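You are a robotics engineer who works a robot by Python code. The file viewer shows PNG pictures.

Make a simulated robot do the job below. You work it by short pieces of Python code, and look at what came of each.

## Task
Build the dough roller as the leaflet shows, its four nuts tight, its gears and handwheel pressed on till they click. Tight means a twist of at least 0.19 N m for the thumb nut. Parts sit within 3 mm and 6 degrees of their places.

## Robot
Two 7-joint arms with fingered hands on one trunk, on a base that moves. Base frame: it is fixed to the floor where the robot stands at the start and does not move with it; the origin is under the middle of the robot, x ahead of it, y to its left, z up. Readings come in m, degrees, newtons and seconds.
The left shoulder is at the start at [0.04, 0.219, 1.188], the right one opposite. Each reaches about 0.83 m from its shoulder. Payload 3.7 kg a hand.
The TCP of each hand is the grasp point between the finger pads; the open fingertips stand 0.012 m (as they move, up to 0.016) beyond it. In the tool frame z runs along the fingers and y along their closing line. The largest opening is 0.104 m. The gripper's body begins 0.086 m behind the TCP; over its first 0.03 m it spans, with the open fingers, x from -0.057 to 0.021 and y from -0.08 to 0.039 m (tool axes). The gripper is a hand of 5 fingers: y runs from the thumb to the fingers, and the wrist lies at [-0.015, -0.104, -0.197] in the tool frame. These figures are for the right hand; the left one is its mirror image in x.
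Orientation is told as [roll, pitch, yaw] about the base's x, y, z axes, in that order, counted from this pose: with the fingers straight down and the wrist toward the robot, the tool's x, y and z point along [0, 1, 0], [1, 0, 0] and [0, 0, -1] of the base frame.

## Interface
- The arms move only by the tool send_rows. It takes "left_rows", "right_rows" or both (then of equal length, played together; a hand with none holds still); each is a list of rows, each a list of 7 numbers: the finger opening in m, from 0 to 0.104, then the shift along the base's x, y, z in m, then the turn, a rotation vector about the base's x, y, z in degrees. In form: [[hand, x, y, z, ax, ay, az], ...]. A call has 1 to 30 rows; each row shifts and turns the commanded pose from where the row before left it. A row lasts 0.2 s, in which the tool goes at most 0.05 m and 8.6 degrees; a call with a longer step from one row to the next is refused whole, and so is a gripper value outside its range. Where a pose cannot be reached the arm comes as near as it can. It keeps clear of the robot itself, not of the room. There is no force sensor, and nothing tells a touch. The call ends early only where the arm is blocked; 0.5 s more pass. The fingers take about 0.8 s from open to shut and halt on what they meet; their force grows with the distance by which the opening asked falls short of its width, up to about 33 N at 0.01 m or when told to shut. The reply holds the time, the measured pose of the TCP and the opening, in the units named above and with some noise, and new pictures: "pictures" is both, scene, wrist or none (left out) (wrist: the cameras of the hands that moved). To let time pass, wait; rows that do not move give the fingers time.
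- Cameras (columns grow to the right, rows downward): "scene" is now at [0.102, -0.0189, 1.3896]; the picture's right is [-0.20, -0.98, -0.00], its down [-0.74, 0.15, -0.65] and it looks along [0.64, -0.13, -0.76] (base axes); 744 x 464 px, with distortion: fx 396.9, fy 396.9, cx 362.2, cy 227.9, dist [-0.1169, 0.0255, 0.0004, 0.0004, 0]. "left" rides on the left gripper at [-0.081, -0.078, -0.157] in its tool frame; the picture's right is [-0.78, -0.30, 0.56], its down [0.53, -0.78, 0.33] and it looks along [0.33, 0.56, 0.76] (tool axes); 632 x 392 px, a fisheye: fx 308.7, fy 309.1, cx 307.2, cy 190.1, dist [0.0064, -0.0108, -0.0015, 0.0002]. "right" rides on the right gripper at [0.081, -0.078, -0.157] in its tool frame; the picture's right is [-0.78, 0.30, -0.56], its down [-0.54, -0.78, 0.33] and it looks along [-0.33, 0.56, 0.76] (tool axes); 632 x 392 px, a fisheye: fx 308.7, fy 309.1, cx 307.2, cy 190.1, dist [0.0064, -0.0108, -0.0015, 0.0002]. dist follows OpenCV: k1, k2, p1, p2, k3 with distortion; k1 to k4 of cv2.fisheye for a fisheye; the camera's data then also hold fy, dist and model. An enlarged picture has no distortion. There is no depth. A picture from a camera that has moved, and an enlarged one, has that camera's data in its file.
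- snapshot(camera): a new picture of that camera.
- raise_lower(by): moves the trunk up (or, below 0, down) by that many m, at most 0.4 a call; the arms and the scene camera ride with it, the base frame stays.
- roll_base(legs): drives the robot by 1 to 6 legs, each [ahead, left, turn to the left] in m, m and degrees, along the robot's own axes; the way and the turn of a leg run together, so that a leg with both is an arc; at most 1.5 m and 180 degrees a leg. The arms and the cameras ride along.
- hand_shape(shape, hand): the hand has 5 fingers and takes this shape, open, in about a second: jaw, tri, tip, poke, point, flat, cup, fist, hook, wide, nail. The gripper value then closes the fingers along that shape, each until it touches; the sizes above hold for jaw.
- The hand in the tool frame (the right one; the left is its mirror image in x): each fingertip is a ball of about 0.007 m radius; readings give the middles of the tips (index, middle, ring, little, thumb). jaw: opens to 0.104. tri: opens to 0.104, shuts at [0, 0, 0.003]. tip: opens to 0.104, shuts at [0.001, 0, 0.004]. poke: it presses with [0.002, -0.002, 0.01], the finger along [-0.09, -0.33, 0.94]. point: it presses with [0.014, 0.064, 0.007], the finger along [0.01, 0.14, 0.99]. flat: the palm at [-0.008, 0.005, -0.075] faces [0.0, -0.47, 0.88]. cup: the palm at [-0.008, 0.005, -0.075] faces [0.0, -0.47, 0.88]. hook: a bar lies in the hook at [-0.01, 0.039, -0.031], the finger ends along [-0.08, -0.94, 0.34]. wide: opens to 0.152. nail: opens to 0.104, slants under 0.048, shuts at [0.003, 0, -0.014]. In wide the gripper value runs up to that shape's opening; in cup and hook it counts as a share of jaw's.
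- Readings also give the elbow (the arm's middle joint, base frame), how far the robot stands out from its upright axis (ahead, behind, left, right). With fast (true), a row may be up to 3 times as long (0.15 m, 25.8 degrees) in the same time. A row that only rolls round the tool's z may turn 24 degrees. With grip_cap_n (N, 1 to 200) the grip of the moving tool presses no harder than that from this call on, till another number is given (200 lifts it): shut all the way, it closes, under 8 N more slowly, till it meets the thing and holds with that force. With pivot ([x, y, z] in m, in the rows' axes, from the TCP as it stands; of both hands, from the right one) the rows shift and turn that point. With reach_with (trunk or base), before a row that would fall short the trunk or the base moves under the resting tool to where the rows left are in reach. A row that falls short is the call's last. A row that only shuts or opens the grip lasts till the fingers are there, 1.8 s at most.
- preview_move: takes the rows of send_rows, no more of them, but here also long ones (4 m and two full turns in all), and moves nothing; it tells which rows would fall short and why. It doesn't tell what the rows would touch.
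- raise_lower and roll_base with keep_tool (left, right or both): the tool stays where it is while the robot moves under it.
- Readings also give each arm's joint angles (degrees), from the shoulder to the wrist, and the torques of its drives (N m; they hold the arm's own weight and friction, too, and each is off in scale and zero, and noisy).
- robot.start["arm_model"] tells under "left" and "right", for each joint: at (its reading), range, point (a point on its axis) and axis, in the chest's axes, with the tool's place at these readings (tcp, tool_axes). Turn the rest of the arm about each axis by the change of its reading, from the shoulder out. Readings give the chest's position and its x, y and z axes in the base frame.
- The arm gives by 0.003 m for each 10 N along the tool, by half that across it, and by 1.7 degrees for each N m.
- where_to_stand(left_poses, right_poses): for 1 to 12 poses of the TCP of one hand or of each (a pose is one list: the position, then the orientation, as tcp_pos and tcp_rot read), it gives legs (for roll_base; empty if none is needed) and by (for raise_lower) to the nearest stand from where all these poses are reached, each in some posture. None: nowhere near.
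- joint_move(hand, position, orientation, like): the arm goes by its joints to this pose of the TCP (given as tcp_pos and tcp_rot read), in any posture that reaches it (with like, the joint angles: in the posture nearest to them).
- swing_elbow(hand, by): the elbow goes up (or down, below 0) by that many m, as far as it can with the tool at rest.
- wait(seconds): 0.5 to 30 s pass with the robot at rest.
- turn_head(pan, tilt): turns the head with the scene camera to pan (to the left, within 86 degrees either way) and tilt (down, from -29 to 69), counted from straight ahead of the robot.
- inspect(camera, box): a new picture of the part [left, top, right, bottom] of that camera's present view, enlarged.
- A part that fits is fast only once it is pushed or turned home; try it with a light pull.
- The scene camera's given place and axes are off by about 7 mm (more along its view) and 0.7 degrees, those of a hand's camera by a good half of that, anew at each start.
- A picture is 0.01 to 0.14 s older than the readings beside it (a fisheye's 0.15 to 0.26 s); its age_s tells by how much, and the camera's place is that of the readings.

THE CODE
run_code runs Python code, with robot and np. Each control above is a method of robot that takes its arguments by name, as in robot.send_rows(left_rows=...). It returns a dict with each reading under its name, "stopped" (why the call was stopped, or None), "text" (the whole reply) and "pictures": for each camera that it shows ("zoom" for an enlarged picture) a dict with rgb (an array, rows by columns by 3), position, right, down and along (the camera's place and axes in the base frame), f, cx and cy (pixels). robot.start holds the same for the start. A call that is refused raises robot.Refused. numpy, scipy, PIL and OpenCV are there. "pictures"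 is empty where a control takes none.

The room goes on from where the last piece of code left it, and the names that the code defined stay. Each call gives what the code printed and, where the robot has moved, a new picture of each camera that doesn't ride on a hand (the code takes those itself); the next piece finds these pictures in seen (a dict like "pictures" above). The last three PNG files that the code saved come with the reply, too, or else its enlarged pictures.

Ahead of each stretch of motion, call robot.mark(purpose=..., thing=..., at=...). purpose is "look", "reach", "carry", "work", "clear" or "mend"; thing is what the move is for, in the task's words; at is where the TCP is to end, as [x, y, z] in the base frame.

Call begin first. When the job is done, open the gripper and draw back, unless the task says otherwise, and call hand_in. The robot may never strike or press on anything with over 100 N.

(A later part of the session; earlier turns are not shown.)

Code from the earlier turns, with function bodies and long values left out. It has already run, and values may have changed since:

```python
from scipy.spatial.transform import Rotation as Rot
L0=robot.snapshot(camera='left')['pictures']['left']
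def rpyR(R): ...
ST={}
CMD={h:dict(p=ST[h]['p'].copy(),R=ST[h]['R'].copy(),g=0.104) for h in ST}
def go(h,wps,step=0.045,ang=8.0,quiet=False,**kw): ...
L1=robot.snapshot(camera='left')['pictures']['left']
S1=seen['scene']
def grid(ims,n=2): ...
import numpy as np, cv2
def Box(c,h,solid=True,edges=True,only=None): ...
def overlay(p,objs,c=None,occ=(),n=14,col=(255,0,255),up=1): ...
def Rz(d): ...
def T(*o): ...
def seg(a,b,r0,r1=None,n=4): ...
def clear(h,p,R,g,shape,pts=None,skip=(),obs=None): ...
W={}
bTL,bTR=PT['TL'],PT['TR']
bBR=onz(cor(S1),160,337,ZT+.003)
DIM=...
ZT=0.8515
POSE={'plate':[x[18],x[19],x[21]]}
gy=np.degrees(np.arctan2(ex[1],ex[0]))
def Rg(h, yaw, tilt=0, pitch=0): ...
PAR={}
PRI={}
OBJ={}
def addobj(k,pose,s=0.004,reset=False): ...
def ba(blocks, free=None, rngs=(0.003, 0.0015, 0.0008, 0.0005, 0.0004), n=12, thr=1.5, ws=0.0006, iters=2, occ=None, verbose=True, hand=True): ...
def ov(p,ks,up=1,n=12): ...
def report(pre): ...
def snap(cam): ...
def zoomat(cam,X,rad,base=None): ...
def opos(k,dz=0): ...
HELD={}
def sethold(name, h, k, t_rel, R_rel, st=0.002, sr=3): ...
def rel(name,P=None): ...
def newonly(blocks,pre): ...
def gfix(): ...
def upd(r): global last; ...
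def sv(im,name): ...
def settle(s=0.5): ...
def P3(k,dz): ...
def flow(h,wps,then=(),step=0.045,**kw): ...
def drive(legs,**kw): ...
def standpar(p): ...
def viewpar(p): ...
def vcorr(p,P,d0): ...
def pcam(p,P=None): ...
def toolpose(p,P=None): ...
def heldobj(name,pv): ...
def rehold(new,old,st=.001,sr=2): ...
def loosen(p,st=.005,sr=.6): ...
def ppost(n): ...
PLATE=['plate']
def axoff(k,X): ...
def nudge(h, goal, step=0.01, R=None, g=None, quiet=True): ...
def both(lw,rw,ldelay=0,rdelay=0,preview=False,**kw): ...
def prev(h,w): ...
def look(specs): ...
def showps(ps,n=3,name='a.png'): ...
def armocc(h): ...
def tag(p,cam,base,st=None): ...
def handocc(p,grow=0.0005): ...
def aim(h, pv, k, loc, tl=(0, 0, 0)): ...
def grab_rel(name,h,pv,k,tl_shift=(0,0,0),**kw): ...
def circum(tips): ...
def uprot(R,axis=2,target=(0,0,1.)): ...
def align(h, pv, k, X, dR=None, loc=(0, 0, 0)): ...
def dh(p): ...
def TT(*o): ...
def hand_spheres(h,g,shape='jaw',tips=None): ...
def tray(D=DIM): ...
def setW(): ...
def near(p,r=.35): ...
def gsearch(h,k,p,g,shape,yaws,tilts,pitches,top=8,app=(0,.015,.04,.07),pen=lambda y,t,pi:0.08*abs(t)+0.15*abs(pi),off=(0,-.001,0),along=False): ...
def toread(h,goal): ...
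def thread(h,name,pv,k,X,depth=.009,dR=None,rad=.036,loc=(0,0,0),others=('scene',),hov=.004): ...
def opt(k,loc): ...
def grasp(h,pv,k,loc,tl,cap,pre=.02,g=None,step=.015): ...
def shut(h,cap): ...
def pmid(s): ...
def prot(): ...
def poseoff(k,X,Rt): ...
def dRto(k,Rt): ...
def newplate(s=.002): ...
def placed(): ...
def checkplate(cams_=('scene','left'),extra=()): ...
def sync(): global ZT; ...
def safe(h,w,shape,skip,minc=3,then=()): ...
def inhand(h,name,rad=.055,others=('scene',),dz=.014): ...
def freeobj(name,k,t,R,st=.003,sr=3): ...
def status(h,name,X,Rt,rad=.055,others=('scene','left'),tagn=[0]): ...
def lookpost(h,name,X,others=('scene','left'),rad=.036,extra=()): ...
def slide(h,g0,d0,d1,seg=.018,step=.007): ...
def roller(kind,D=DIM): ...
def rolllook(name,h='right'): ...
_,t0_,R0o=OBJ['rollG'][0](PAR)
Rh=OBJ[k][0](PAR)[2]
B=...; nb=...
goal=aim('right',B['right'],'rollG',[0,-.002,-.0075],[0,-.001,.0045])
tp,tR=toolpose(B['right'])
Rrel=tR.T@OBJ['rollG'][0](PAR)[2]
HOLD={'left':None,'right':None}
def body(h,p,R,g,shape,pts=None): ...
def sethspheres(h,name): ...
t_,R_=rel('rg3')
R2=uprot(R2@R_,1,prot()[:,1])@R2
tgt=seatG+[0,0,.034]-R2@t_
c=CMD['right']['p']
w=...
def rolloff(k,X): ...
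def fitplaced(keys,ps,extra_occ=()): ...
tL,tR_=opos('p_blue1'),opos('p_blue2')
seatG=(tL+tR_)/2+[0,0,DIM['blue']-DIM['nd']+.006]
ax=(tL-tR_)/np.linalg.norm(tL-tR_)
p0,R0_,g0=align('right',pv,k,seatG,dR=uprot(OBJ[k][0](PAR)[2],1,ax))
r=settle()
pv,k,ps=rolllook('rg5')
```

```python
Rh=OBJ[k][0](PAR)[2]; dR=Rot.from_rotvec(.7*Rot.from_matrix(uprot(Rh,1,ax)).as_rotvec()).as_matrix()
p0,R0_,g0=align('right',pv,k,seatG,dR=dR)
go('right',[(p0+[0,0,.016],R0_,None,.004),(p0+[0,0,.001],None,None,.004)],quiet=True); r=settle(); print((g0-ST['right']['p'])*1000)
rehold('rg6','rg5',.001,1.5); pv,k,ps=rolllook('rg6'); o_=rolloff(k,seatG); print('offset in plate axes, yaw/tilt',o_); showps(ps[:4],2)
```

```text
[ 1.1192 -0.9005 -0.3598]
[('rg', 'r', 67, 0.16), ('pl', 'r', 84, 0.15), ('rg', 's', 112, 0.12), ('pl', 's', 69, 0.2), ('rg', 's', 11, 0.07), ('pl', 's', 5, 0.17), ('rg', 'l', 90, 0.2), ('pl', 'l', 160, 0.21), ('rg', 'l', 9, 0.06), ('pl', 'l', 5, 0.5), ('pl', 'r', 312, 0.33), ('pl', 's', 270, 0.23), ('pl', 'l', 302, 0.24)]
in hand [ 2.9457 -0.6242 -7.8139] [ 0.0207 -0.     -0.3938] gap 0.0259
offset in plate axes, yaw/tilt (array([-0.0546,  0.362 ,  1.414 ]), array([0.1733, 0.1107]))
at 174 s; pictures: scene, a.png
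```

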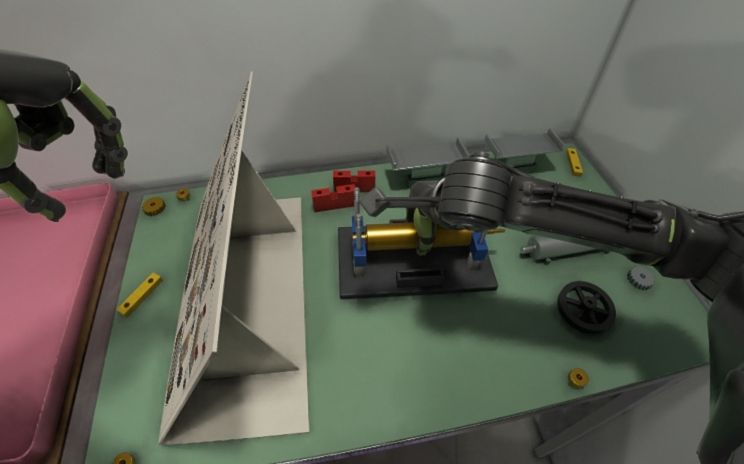

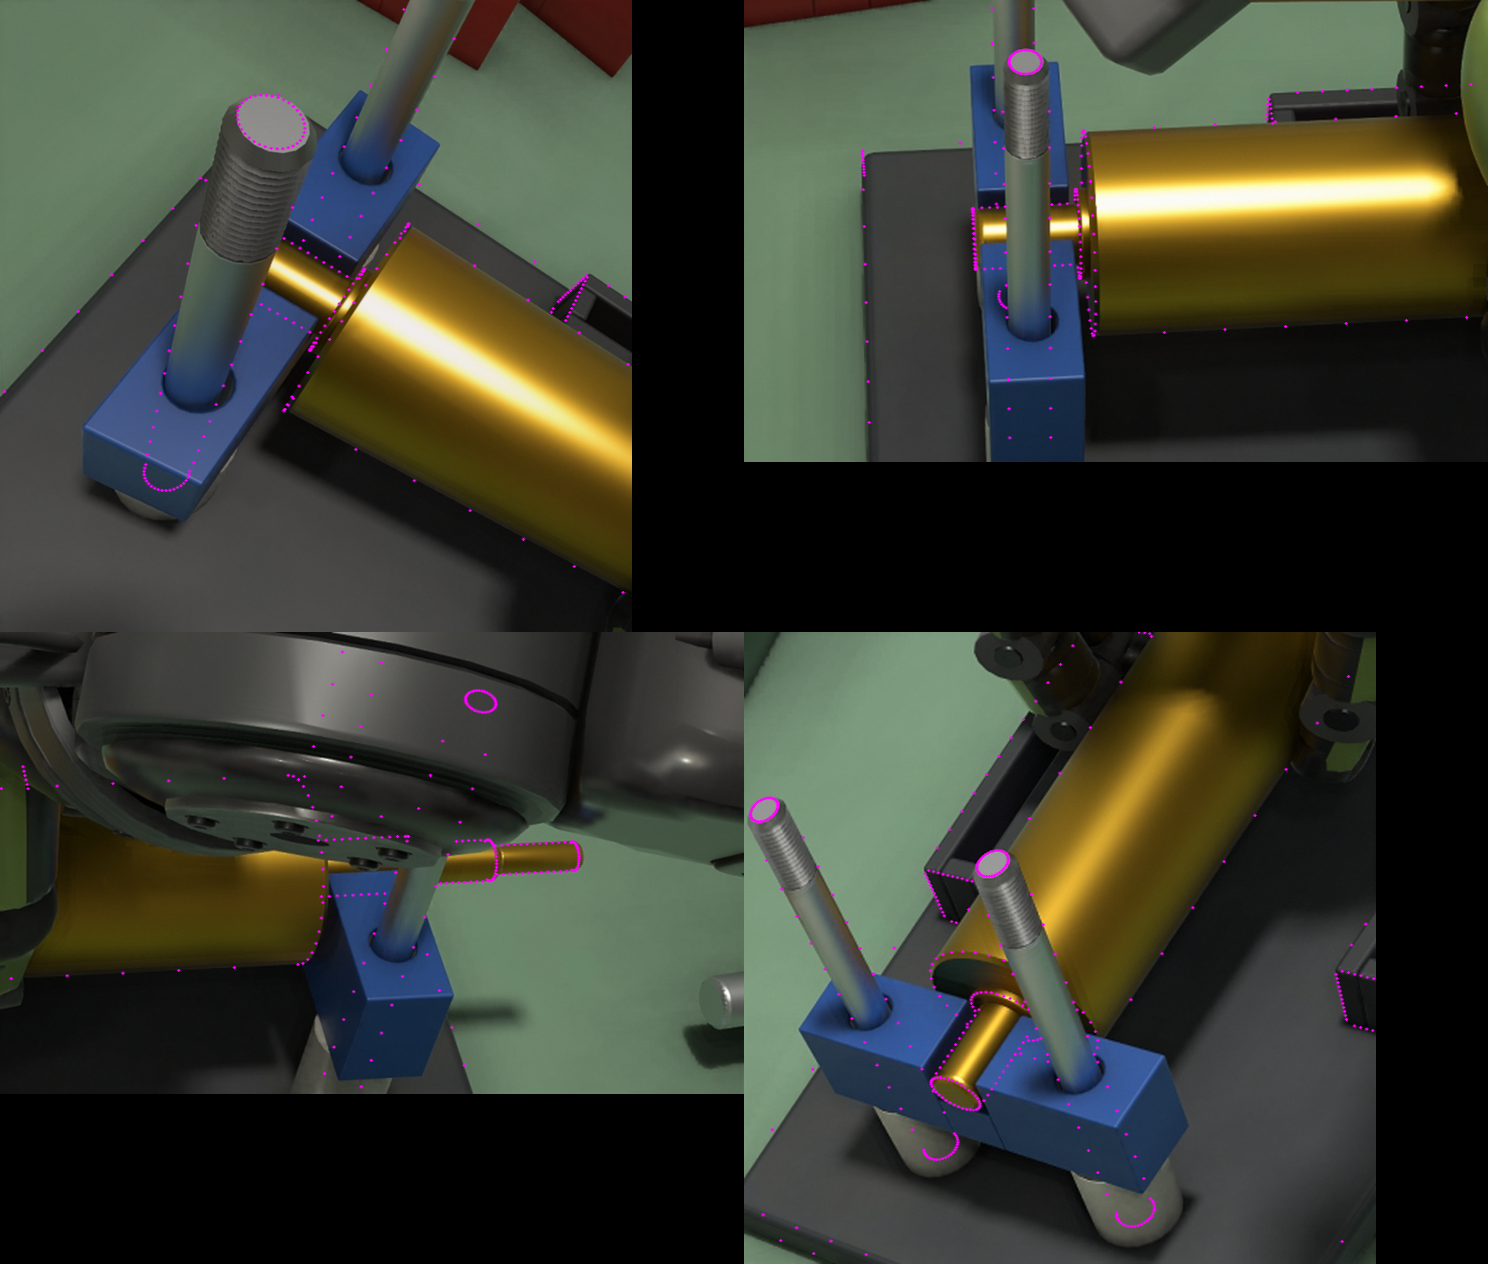

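```python
robot.mark(purpose='clear',thing='gold roller',at=list(map(float,seatG+[0,0,.1])))
go('right',[(CMD['right']['p']+[0,0,-.001],None,None),(None,None,.056)],quiet=True); HOLD['right']=None
POSE['rollG']=[seatG[0],seatG[1],POSE['plate'][2],seatG[2]]; setW()
for k_,sk in(('red1',()),('red2',()),('red2',('red1',))):
    out=[]
    for o_ in(-.018,-.012,-.006,0,.008,.016):
        for hz in(.021,.026,.031):
            R_=Rg('right',POSE[k_][2]+90); p_=opt(k_,[o_,0,hz])-R_@[0,0,.0045]
            obs={q:v for q,v in near(p_).items() if q not in(k_,'table')+sk}
            out.append((min(clear('right',p_+[0,0,a],R_,.027,'tri',obs=obs)[0] for a in(0,.015,.04)),o_,hz))
    print(k_,sk); print(out)
```

```text
red1 ()
[((-6, 'board', 'camera'), -0.018, 0.021), ((-8, 'board', 'camera'), -0.018, 0.026), ((-11, 'board', 'camera'), -0.018, 0.031), ((-1, 'board', 'camera'), -0.012, 0.021), ((-3, 'board', 'camera'), -0.012, 0.026), ((-6, 'board', 'camera'), -0.012, 0.031), ((-6, 'red2', 'middle'), -0.006, 0.021), ((-6, 'red2', 'middle'), -0.006, 0.026), ((-6, 'red2', 'middle'), -0.006, 0.031), ((-7, 'red2', 'middle'), 0, 0.021), ((-7, 'red2', 'middle'), 0, 0.026), ((-7, 'red2', 'middle'), 0, 0.031), ((-9, 'red2', 'middle'), 0.008, 0.021), ((-9, 'red2', 'middle'), 0.008, 0.026), ((-8, 'red2', 'middle'), 0.008, 0.031), ((-10, 'red2', 'middle'), 0.016, 0.021), ((-10, 'red2', 'middle'), 0.016, 0.026), ((-8, 'red2', 'middle'), 0.016, 0.031)]
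red2 ()
[((-6, 'red1', 'thumb'), -0.018, 0.021), ((-6, 'red1', 'thumb'), -0.018, 0.026), ((-1, 'red1', 'thumb'), -0.018, 0.031), ((-7, 'red1', 'thumb'), -0.012, 0.021), ((-6, 'red1', 'thumb'), -0.012, 0.026), ((-2, 'red1', 'thumb'), -0.012, 0.031), ((-8, 'red1', 'thumb'), -0.006, 0.021), ((-7, 'red1', 'thumb'), -0.006, 0.026), ((-2, 'red1', 'thumb'), -0.006, 0.031), ((-9, 'red1', 'thumb'), 0, 0.021), ((-7, 'red1', 'thumb'), 0, 0.026), ((-2, 'red1', 'thumb'), 0, 0.031), ((-1, 'red1', 'thumb'), 0.008, 0.021), ((-1, 'red1', 'thumb'), 0.008, 0.026), ((2, 'red1', 'thumb'), 0.008, 0.031), ((-4, 'tray1', 'little'), 0.016, 0.021), ((-4, 'tray1', 'little'), 0.016, 0.026), ((-3, 'tray1', 'little'), 0.016, 0.031)]
red2 ('red1',)
[((17, 'board', 'camera'), -0.018, 0.021), ((15, 'board', 'camera'), -0.018, 0.026), ((13, 'board', 'camera'), -0.018, 0.031), ((22, 'tray1', 'little'), -0.012, 0.021), ((20, 'board', 'camera'), -0.012, 0.026), ((18, 'board', 'camera'), -0.012, 0.031), ((16, 'tray1', 'little'), -0.006, 0.021), ((18, 'tray1', 'little'), -0.006, 0.026), ((18, 'tray1', 'little'), -0.006, 0.031), ((11, 'tray1', 'little'), 0, 0.021), ((12, 'tray1', 'little'), 0, 0.026), ((12, 'tray1', 'little'), 0, 0.031), ((3, 'tray1', 'little'), 0.008, 0.021), ((4, 'tray1', 'little'), 0.008, 0.026), ((4, 'tray1', 'little'), 0.008, 0.031), ((-4, 'tray1', 'little'), 0.016, 0.021), ((-4, 'tray1', 'little'), 0.016, 0.026), ((-3, 'tray1', 'little'), 0.016, 0.031)]
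at 175 s; pictures: scene
```

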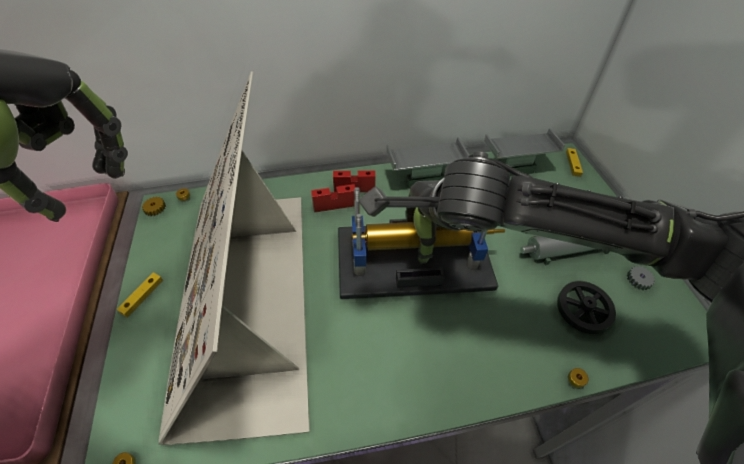

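```python
# tighter gusset model from the measured triangle
gp=[]
for gx in(.085,.335):
    for i in range(10):
        z0=i*.0215; yb=-z0*.575; yf=-.178+z0*.24
        gp.append(Box([gx,(yb+yf)/2,z0+.011],[.003,max(.002,(yb-yf)/2),.011]))
gp.append(Box([.21,-.094,.002],[.21,.095,.002]))
W['gusset']=(gp,np.array([bBR[0]-.002,bBR[1]-.003,ZT]),Rz(gy))
Sx=snap('scene'); Lx=snap('left')
print(T((Sx,251,72),(L0,200,57)),'board TL old',bTL, T((S1,240,33),(L1,377,24)),T((S1,204,205),(Sx,217,350)))
for k_,sk in(('red1',()),('red2',())):
    out=[]
    for o_ in(-.020,-.016,-.012,-.008,.008,.012,.016,.02):
        for hz in(.022,.028,.033):
          for tl_ in(-15,-8,0,8,15):
            for pi in(-8,0,8):
                R_=Rg('right',POSE[k_][2]+90,tl_,pi); p_=opt(k_,[o_,0,hz])-R_@[0,0,.0045]
                obs={q:v for q,v in near(p_,.25).items() if q not in(k_,'table','pink','rightwall')+sk}
                c_=min(clear('right',p_+[0,0,a],R_,.026,'tri',obs=obs)[0] for a in(0,.015,.04))
                out.append((round(min(c_[0],10)-.1*abs(tl_)-.2*abs(pi)-100*abs(o_),1),c_,o_,hz,tl_,pi))
    out.sort(reverse=True); print(k_)
    for o in out[:6]: print(o)
sv(overlay(Sx,[W['board'],W['gusset']],pcam(Sx),up=2,n=6)[100:928,200:900],'a.png')
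```

```text
(array([0.8174, 0.0572, 1.1176]), [0.0003864206218024516, 0.0003864206218024353]) board TL old [0.8043 0.0593 1.1226] (array([0.8045, 0.0564, 1.1243]), [0.0006499159968489286, 0.0006499159968488482]) (array([0.385 , 0.0794, 1.1316]), [0.0004956432747727098, 0.0004956432747727286])
red1
(3.2, (6, 'board', 'camera'), -0.02, 0.028, -8, 0)
(2.2, (5, 'red2', 'middle'), -0.02, 0.022, -8, 0)
(1.5, (5, 'red2', 'middle'), -0.02, 0.033, -15, 0)
(1.2, (4, 'board', 'camera'), -0.02, 0.033, -8, 0)
(0.5, (4, 'red2', 'middle'), -0.02, 0.028, -15, 0)
(-0.4, (2, 'red2', 'middle'), -0.016, 0.033, -8, 0)
red2
(5.5, (9, 'red1', 'thumb'), 0.02, 0.033, 15, 0)
(3.6, (6, 'tray1', 'little'), 0.016, 0.033, 8, 0)
(3.5, (7, 'red1', 'thumb'), 0.02, 0.028, 15, 0)
(3.4, (7, 'red1', 'thumb'), 0.012, 0.033, 8, -8)
(3.3, (8, 'red1', 'thumb'), 0.016, 0.033, 15, -8)
(2.9, (8, 'tray1', 'little'), 0.02, 0.033, 15, -8)
at 175 s; pictures: a.png
```

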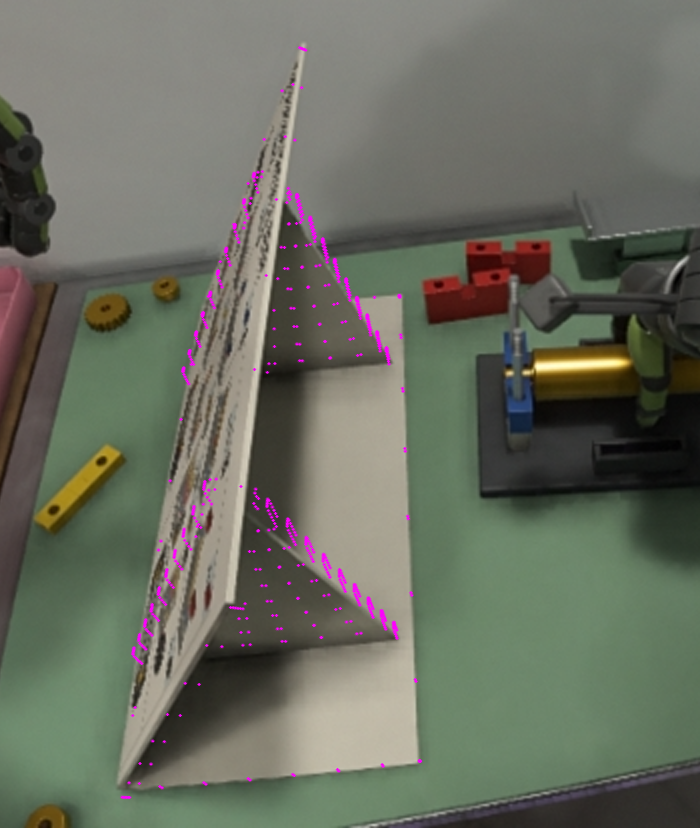

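```python
W['board']=(W['board'][0],(bTL+bTR)/2+[-.002,-.003,.004],W['board'][2])
k_='red1'; R_=Rg('right',POSE[k_][2]+90,-10,0); p_=opt(k_,[-.0195,0,.027])-R_@[0,0,.0045]
w=[(CMD['right']['p']+[0,0,.075],None,None),((0.68,-0.13,1.04),Rg('right',-3,-8),.04),((0.745,-0.085,1.01),R_,.03),(p_+[0,-.012,.045],None,.026)]
safe('right',w,'tri',['rollG',k_,'table'],minc=2,then=[(p_+[0,0,.025],None,None),(p_,None,None)])
robot.mark(purpose='reach',thing='red block',at=list(map(float,p_)))
flow('right',w,quiet=True); r=settle(); print(r['right_elbow'])
B,ps,nb=look([('right',opos('red1',.02),.06,['red1','red2']),('scene',opos('red1',.03),.07,['red1','red2']),('left',opos('red1',.03),.07,['red1','red2'])])
for p in ps: p['occ']=placed()+[W['board'],W['plate']]
ba(nb,free=newonly(nb,[]),rngs=(.005,.004,.002,.0008)); print((toolpose(B['right'])[0]-ST['right']['p'])*1000)
cpos=ST['right']['p']+ST['right']['R']@[.086,-.086,-.168]; z_=zoomat('scene',cpos,.07)
sv(grid([ov(p,p['ks']) for p in ps]+[z_],2),'a.png')
```

```text
right n 18 ikerr 0.000 q [ 67.  21. -72.  76.  42. -63.  59.] elbow [ 0.47 -0.29  1.07] [(5, 'red2', 'middle', 17), (12, 'plate', 'flange', 17), (18, 'board', 'camera', 16), (37, 'gusset', 'indextip', 17), (48, 'blue2', 'little', 0)]
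[0.4738, -0.3061, 1.0958]
[('red1', 'right', 170, 0.09), ('red2', 'right', 88, 0.16), ('red1', 'scene', 235, 0.09), ('red2', 'scene', 183, 0.05), ('red1', 'left', 106, 0.14), ('red2', 'left', 126, 0.07)]
[ 1.8968  1.8395 -0.8891]
at 179 s; pictures: scene, a.png
```

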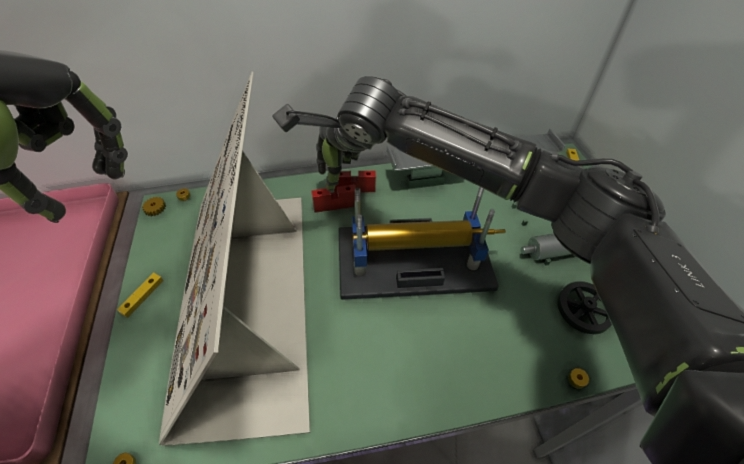

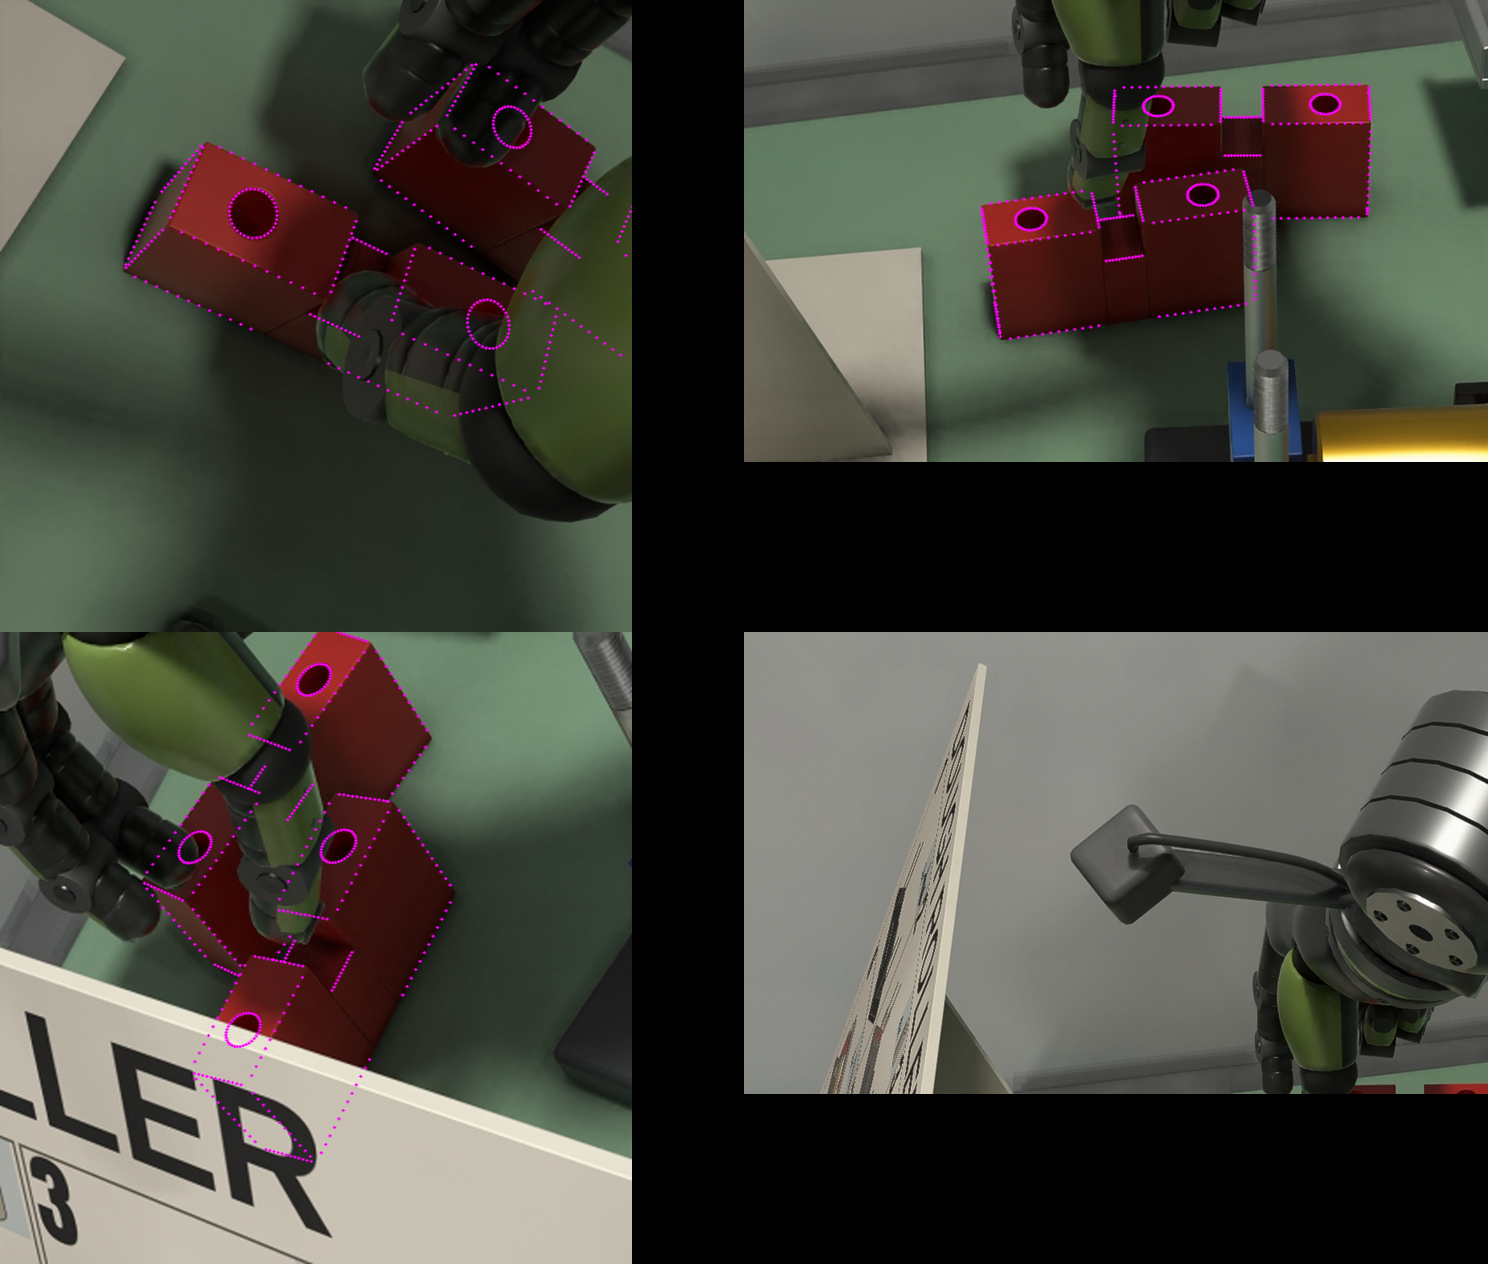

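```python
t_,R_=grasp('right',B['right'],'red1',[-.0195,0,.026],[0,-.0005,.0045],30,pre=.024)
robot.mark(purpose='carry',thing='red block',at=list(map(float,pmid('L')+[-.019,0,-.03])))
r=shut('right',30); sethold('r1','right','red1',t_,R_,.002,3)
go('right',[(CMD['right']['p']+[-.001,0,.006],None,None,.006),(CMD['right']['p']+[-.004,-.002,.026],None,None,.01)],quiet=True); r=settle(); print(r['right_fingertips'])
pv,k,ps=inhand('right','r1',dz=.02,others=('scene','left')); showps(ps,3)
```

```text
grasp err [ 0.918  -0.4286 -1.0674]
tips [[0.0076, 0.0146, 0.0041], [-0.0105, 0.0147, 0.0038], [-0.0254, -0.007, -0.0593], [-0.0364, -0.0067, -0.0665], [0.0001, -0.0137, 0.002]] 0.0141
[[0.009, 0.0138, 0.0036], [-0.0121, 0.0124, 0.0044], [-0.0246, -0.0045, -0.0658], [-0.0371, -0.0052, -0.0697], [0.0001, -0.0137, 0.002]]
[('r1@184.7', 'right', 135, 0.08), ('r1@184.7', 'scene', 219, 0.07), ('r1@184.7', 'left', 136, 0.06)]
in hand [-24.5886  -1.5235  26.6894] [-1.6999  0.1955 -2.1455] gap 0.0133
at 185 s; pictures: scene, a.png
```

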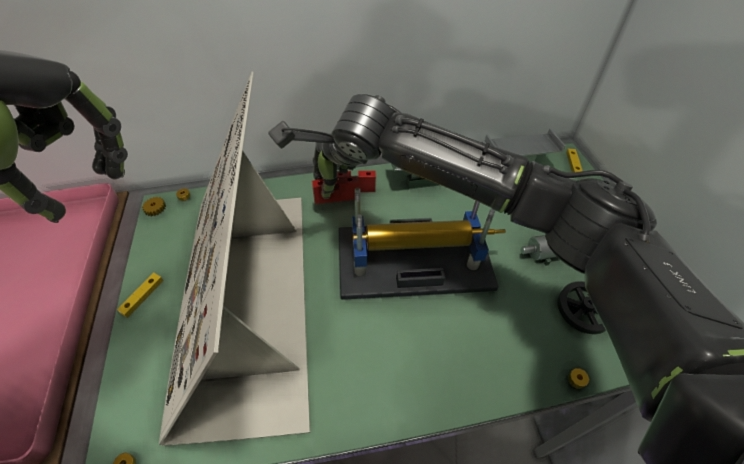

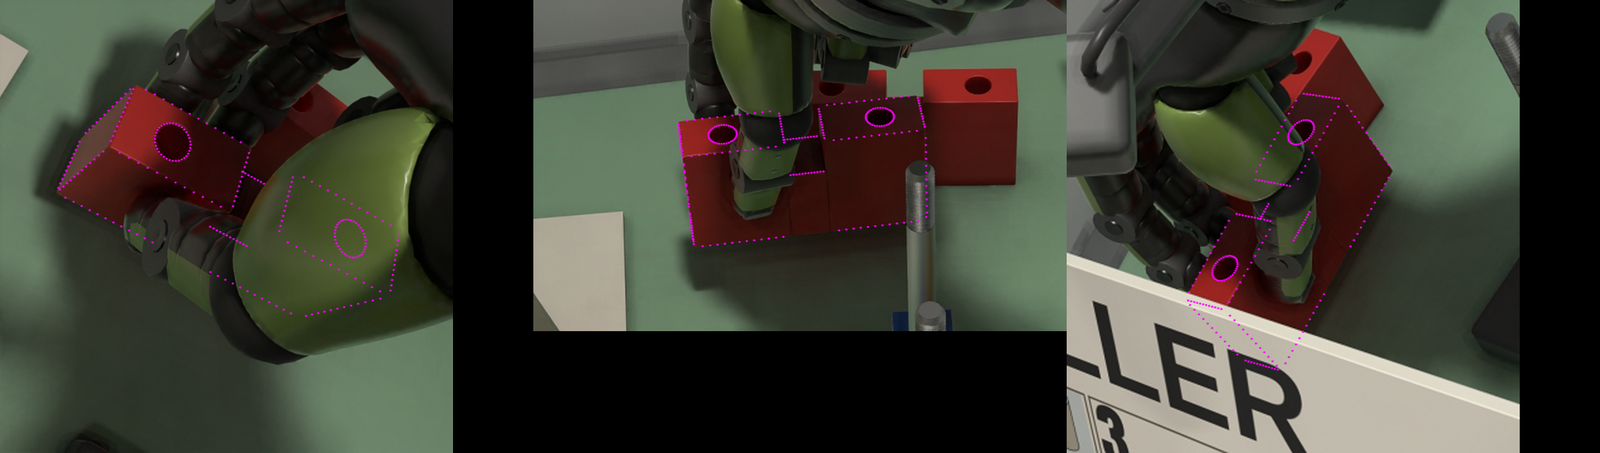

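```python
sethspheres('right','r1'); t_,R_=rel('r1'); R2=prot()@R_.T; tgt=pmid('L')+[0,0,.010]-R2@t_; print(rpyR(R2),tgt); c=CMD['right']['p']
w=[(c+[-.008,-.025,.05],Rg('right',8,-10),None),((0.735,-0.085,1.03),Rg('right',35,-10),None),((0.67,-0.075,1.07),Rg('right',68,-10),None),(tgt+[.004,0,.018],R2,None),(tgt,None,None)]
safe('right',w,'tri',['red1','table'],minc=2); flow('right',w,step=.04,quiet=True); r=settle(); print(r['right_finger_gap'])
rehold('r1b','r1',.002,3); pv,k,ps,nb=lookpost('right','r1b',pmid('L'),rad=.06); print(rel('r1b')[0]*1000,poseoff(k,pmid('L'),prot())); showps(ps,3)
```

```text
[ 9.8231 -1.7347 84.4051] [ 0.6178 -0.0645  1.0418]
right n 23 ikerr 0.000 q [ 73.  35. -57.  89. 104. -85. -30.] elbow [ 0.45 -0.36  1.12] [(8, 'plate', 'held', 22), (26, 'board', 'camera', 0), (28, 'red2', 'held', 0), (41, 'tray1', 'held', 3), (59, 'gusset', 'held', 0)]
0.0107
[('r', 129, 0.25), ('r', 32, 0.28), ('r', 183, 0.25), ('s', 226, 0.09), ('s', 51, 0.16), ('s', 193, 0.14), ('l', 118, 0.21), ('l', 73, 0.23), ('l', 215, 0.2)]
[-21.4117  -2.3127  28.6774] (array([-5.0315,  0.5343, 11.2637]), array([ 1.1811,  1.9827, -4.6194]))
at 188 s; pictures: scene, a.png
```

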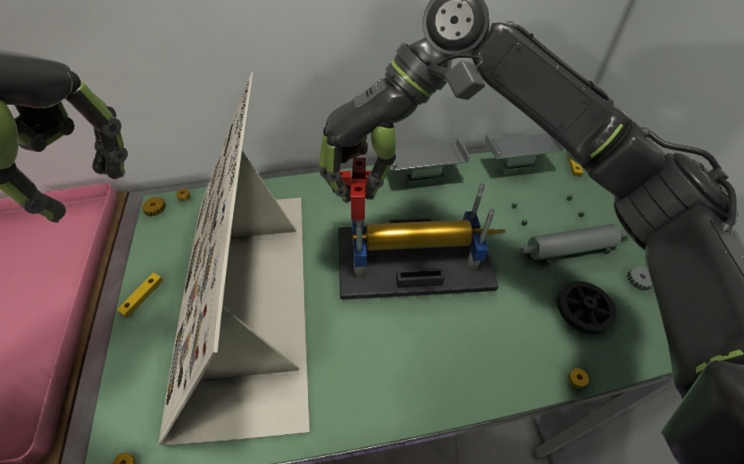

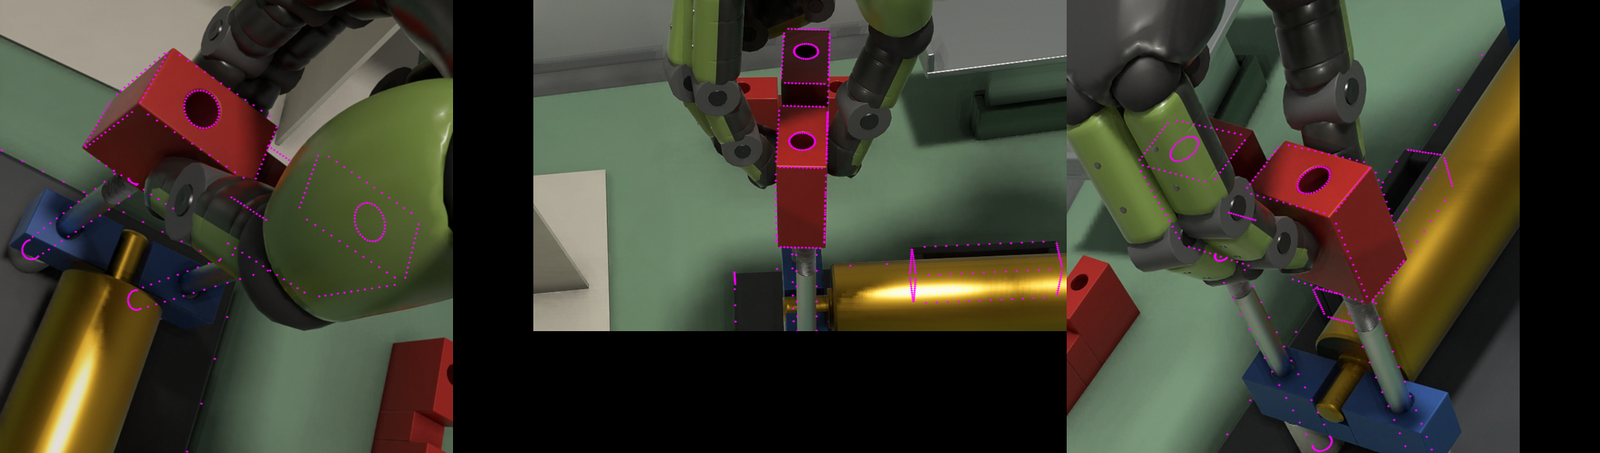

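```python
print(last['right_fingertips'])
rehold('r1c','r1b',.003,5); pv,k,ps,nb=lookpost('right','r1c',pmid('L'),rad=.06); print(poseoff(k,pmid('L'),prot()))
p0,R0_,g0=align('right',pv,k,pmid('L'),dRto(k,prot()))
go('right',[(p0+[0,0,.005],R0_,None,.006)],quiet=True); r=settle(); print(r['right_fingertips'])
nm,pv,k,ps,off,rv,slip=status('right','r1c',pmid('L'),prot(),rad=.06); showps(ps,3)
```

```text
[[0.006, 0.0136, 0.0023], [-0.0056, 0.0125, 0.0039], [-0.0255, -0.0041, -0.0653], [-0.0371, -0.0052, -0.0697], [0.0028, -0.0134, 0.0026]]
[('r', 130, 0.26), ('r', 34, 0.19), ('r', 192, 0.25), ('s', 232, 0.12), ('s', 51, 0.17), ('s', 190, 0.15), ('l', 121, 0.22), ('l', 72, 0.23), ('l', 213, 0.2)]
(array([-5.1746,  0.2643, 11.3363]), array([ 0.73  ,  2.1329, -4.6636]))
[[0.0067, 0.013, 0.0032], [-0.0079, 0.0135, 0.0044], [-0.0255, -0.0041, -0.0653], [-0.0371, -0.0052, -0.0697], [-0.0006, -0.0134, 0.0017]]
[('r', 117, 0.22), ('r', 26, 0.26), ('r', 179, 0.17), ('s', 165, 0.18), ('s', 51, 0.09), ('s', 193, 0.13), ('l', 105, 0.12), ('l', 60, 0.14), ('l', 202, 0.15)]
off [2.21 0.16 3.96] rot [-1.4   0.19  4.63] slip [-2.6  -0.08 -0.33] gap 0.0111
at 190 s; pictures: scene, a.png
```

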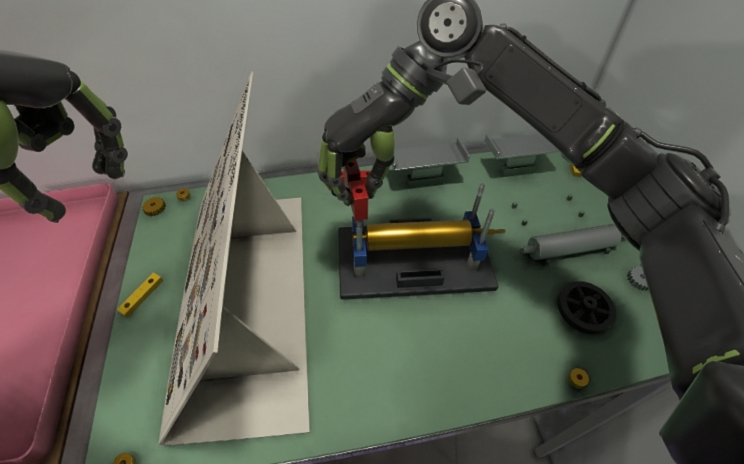

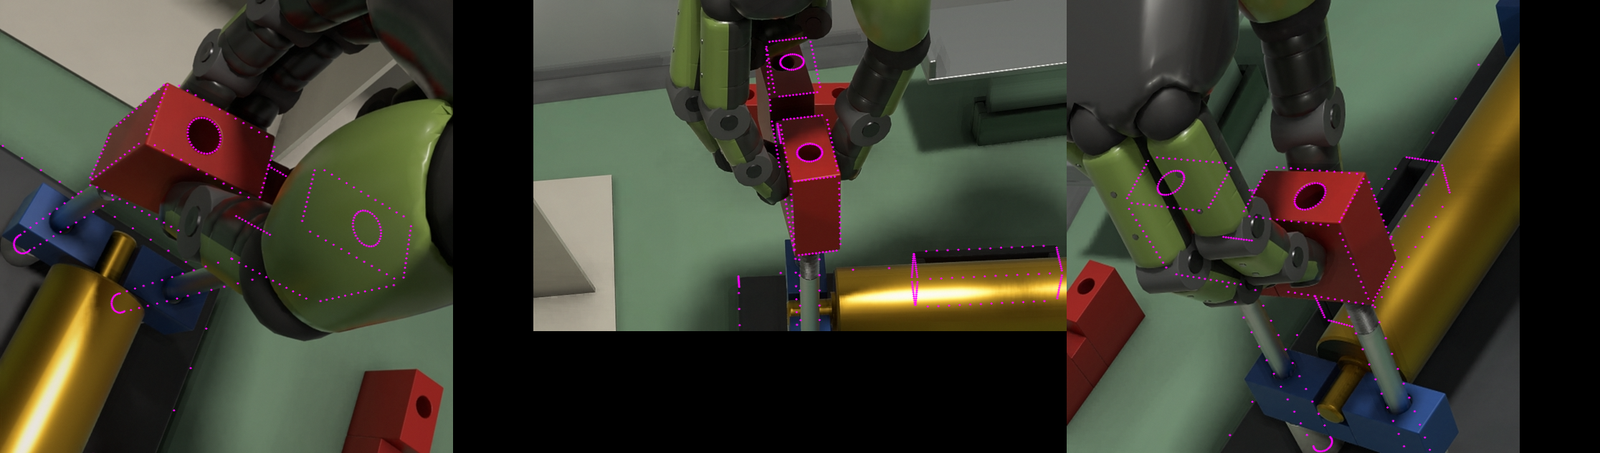

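```python
for i in range(2):
    r=settle(); print(r['right_fingertips'])
    rehold('r1d',nm,.002,4); nm,pv,k,ps,off,rv,slip=status('right','r1d',pmid('L'),prot(),rad=.06)
showps(ps,3)
```

```text
[[0.0067, 0.013, 0.0032], [-0.0079, 0.0135, 0.0044], [-0.0255, -0.0041, -0.0653], [-0.0371, -0.0052, -0.0697], [-0.0006, -0.0134, 0.0017]]
[('r', 128, 0.19), ('r', 38, 0.23), ('r', 175, 0.19), ('s', 162, 0.11), ('s', 51, 0.08), ('s', 186, 0.13), ('l', 117, 0.12), ('l', 62, 0.19), ('l', 203, 0.17)]
off [2.2  1.36 4.  ] rot [-1.34  0.25  7.  ] slip [-0.03  1.23  0.18] gap 0.0111
[[0.0067, 0.013, 0.0032], [-0.0094, 0.0143, 0.004], [-0.0255, -0.0041, -0.0653], [-0.0371, -0.0052, -0.0697], [-0.0006, -0.0134, 0.0017]]
[('r', 134, 0.13), ('r', 30, 0.24), ('r', 176, 0.18), ('s', 196, 0.06), ('s', 52, 0.09), ('s', 189, 0.13), ('l', 127, 0.07), ('l', 63, 0.19), ('l', 203, 0.17)]
off [2.71 2.53 4.13] rot [ 0.03 -0.44  7.44] slip [-0.45  1.21 -0.15] gap 0.0117
at 191 s; pictures: scene, a.png
```

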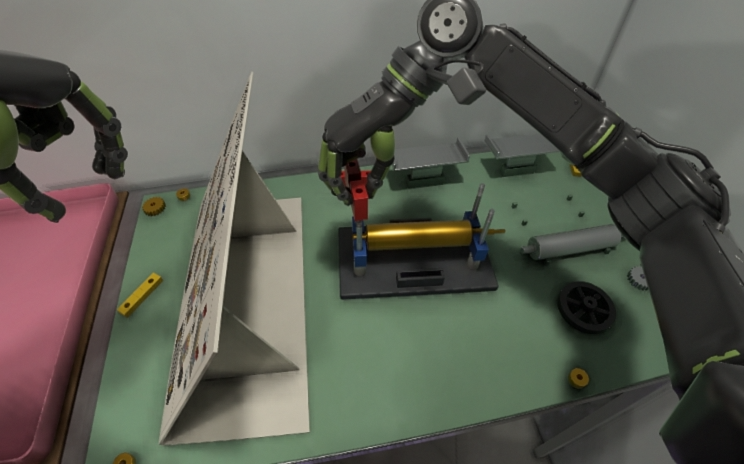

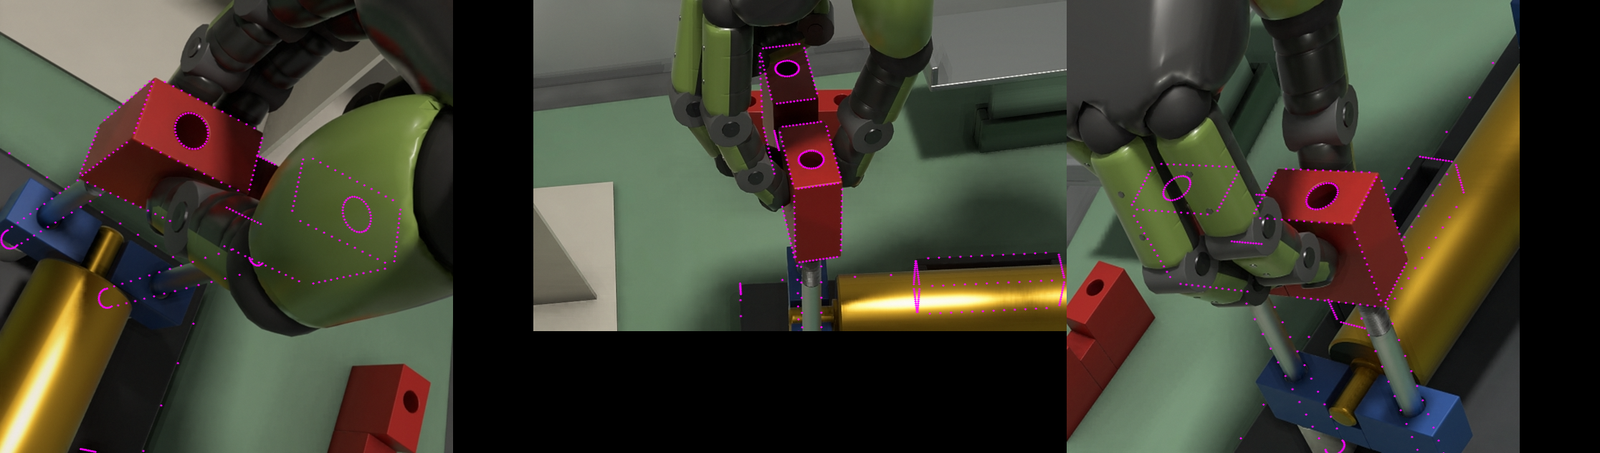

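```python
r=go('right',[(None,None,0.0)],grip_cap_n=16,quiet=True)
for i in range(3):
    r=settle(); print(r['t'],r['right_fingertips'])
    rehold('r1d',nm,.002,4); nm,pv,k,ps,off,rv,slip=status('right','r1d',pmid('L'),prot(),rad=.06)
showps(ps,3)
```

```text
191.8 [[0.0081, 0.0126, 0.0032], [-0.0092, 0.0131, 0.0023], [-0.0255, -0.0041, -0.0653], [-0.0371, -0.0052, -0.0697], [-0.0006, -0.0149, 0.0027]]
[('r', 134, 0.13), ('r', 25, 0.24), ('r', 177, 0.2), ('s', 196, 0.08), ('s', 49, 0.11), ('s', 189, 0.13), ('l', 126, 0.09), ('l', 63, 0.19), ('l', 198, 0.17)]
off [2.31 2.62 3.94] rot [1.63 0.03 7.79] slip [0.35 0.12 0.28] gap 0.0139
192.3 [[0.0081, 0.0126, 0.0032], [-0.0092, 0.0131, 0.0023], [-0.0255, -0.0041, -0.0653], [-0.0371, -0.0052, -0.0697], [-0.0001, -0.0139, 0.0026]]
[('r', 135, 0.12), ('r', 25, 0.2), ('r', 177, 0.21), ('s', 196, 0.06), ('s', 48, 0.1), ('s', 188, 0.13), ('l', 127, 0.08), ('l', 64, 0.19), ('l', 203, 0.18)]
off [2.15 2.47 3.99] rot [1.61 0.18 7.11] slip [ 0.2  -0.1  -0.08] gap 0.0142
192.8 [[0.0081, 0.0126, 0.0032], [-0.0092, 0.0131, 0.0023], [-0.0255, -0.0041, -0.0653], [-0.0371, -0.0052, -0.0697], [-0.0001, -0.0139, 0.0026]]
[('r', 135, 0.13), ('r', 25, 0.22), ('r', 177, 0.22), ('s', 198, 0.06), ('s', 48, 0.1), ('s', 191, 0.13), ('l', 126, 0.08), ('l', 63, 0.18), ('l', 201, 0.18)]
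off [2.06 2.41 4.03] rot [2.1  0.1  6.79] slip [ 0.14 -0.11 -0.05] gap 0.0141
at 193 s; pictures: scene, a.png
```

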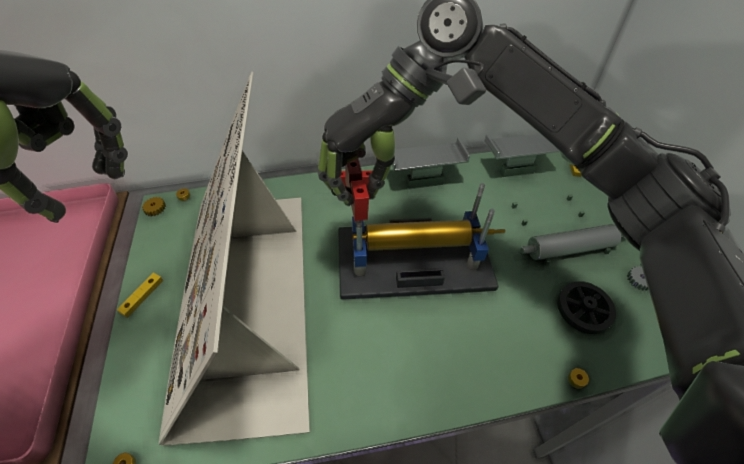

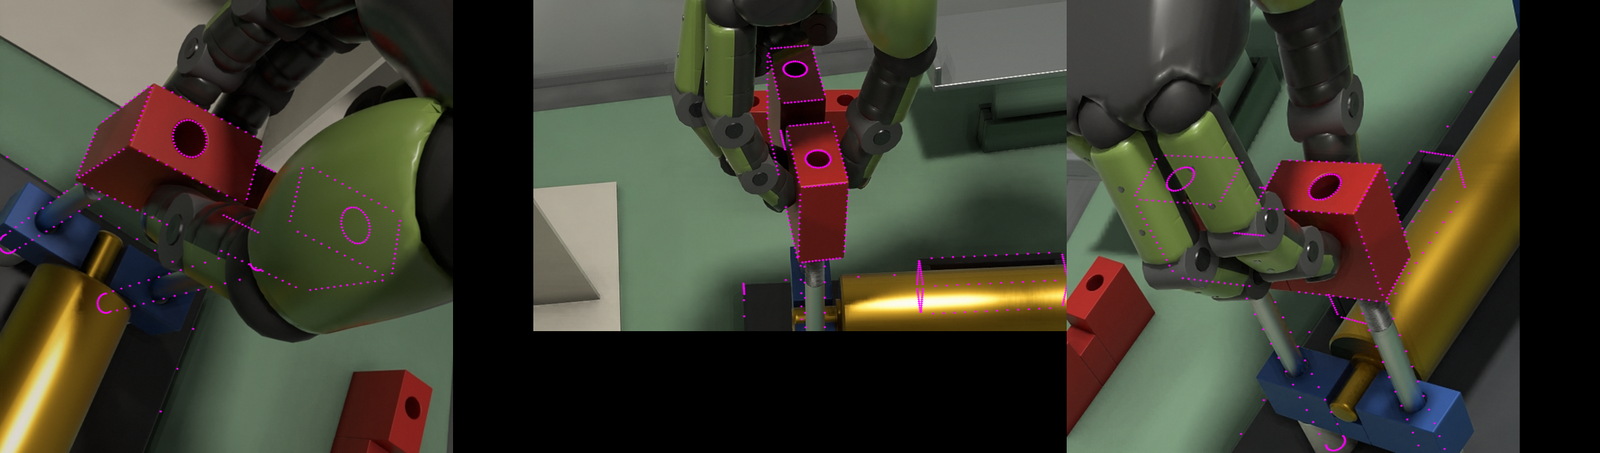

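```python
def holeerr(off,rv,b=.026):
    # sideways error of the two holes at the block's foot, mm
    d=np.cross(np.radians(rv),prot()[:,0]*b*1000); return max(np.hypot(*(off+d)[:2]),np.hypot(*(off-d)[:2]))
def home_in(h,nm,pv,k,X,Rt,hov=.003,tol=.9,rad=.06,n=3,err=holeerr,others=('scene','left')):
    for i in range(n):
        p0,R0_,g0=align(h,pv,k,X,dRto(k,Rt))
        go(h,[(p0+[0,0,hov],R0_,None,.006)],quiet=True); r=settle()
        nm,pv,k,ps,off,rv,slip=status(h,nm,X,Rt,rad=rad,others=others); e=err(off,rv); print('err',round(e,2))
        if e<tol and np.hypot(*rv[:2])<2: return True,nm,pv,k,ps
    return False,nm,pv,k,ps
def push_to(h,nm,pv,k,X,Rt,depth,rad=.06,gain=.7,step=.004,others=('scene','left')):
    off,rv=poseoff(k,X,Rt); dR=Rot.from_rotvec(-gain*np.radians(rv)).as_matrix()
    p0,R0_,g0=align(h,pv,k,X+[(1-gain)*off[0]/1000,(1-gain)*off[1]/1000,0],dR); z0=off[2]/1000
    go(h,[(p0+[0,0,z0-.001],R0_,None,.004),(p0+[0,0,-depth],None,None,step)],quiet=True); r=settle()
    return status(h,nm,X,Rt,rad=rad,others=others)
ok,nm,pv,k,ps=home_in('right',nm,pv,k,pmid('L'),prot())
if ok: nm,pv,k,ps,off,rv,slip=push_to('right',nm,pv,k,pmid('L'),prot(),.014)
showps(ps,3)
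```

```text
[('r', 133, 0.12), ('r', 49, 0.14), ('r', 186, 0.26), ('s', 197, 0.11), ('s', 50, 0.07), ('s', 188, 0.12), ('l', 143, 0.09), ('l', 58, 0.2), ('l', 201, 0.19)]
off [0.7  0.08 3.19] rot [-0.33 -0.07 -0.11] slip [-0.09  0.1   0.37] gap 0.0141
err 0.72
[('r', 135, 0.13), ('r', 43, 0.11), ('r', 177, 0.24), ('s', 201, 0.08), ('s', 49, 0.11), ('s', 191, 0.12), ('l', 141, 0.11), ('l', 41, 0.12), ('l', 185, 0.19)]
off [  0.83  -0.69 -13.84] rot [-0.94 -0.57 -0.6 ] slip [-0.44 -0.15  0.08] gap 0.0142
at 196 s; pictures: scene, a.png
```

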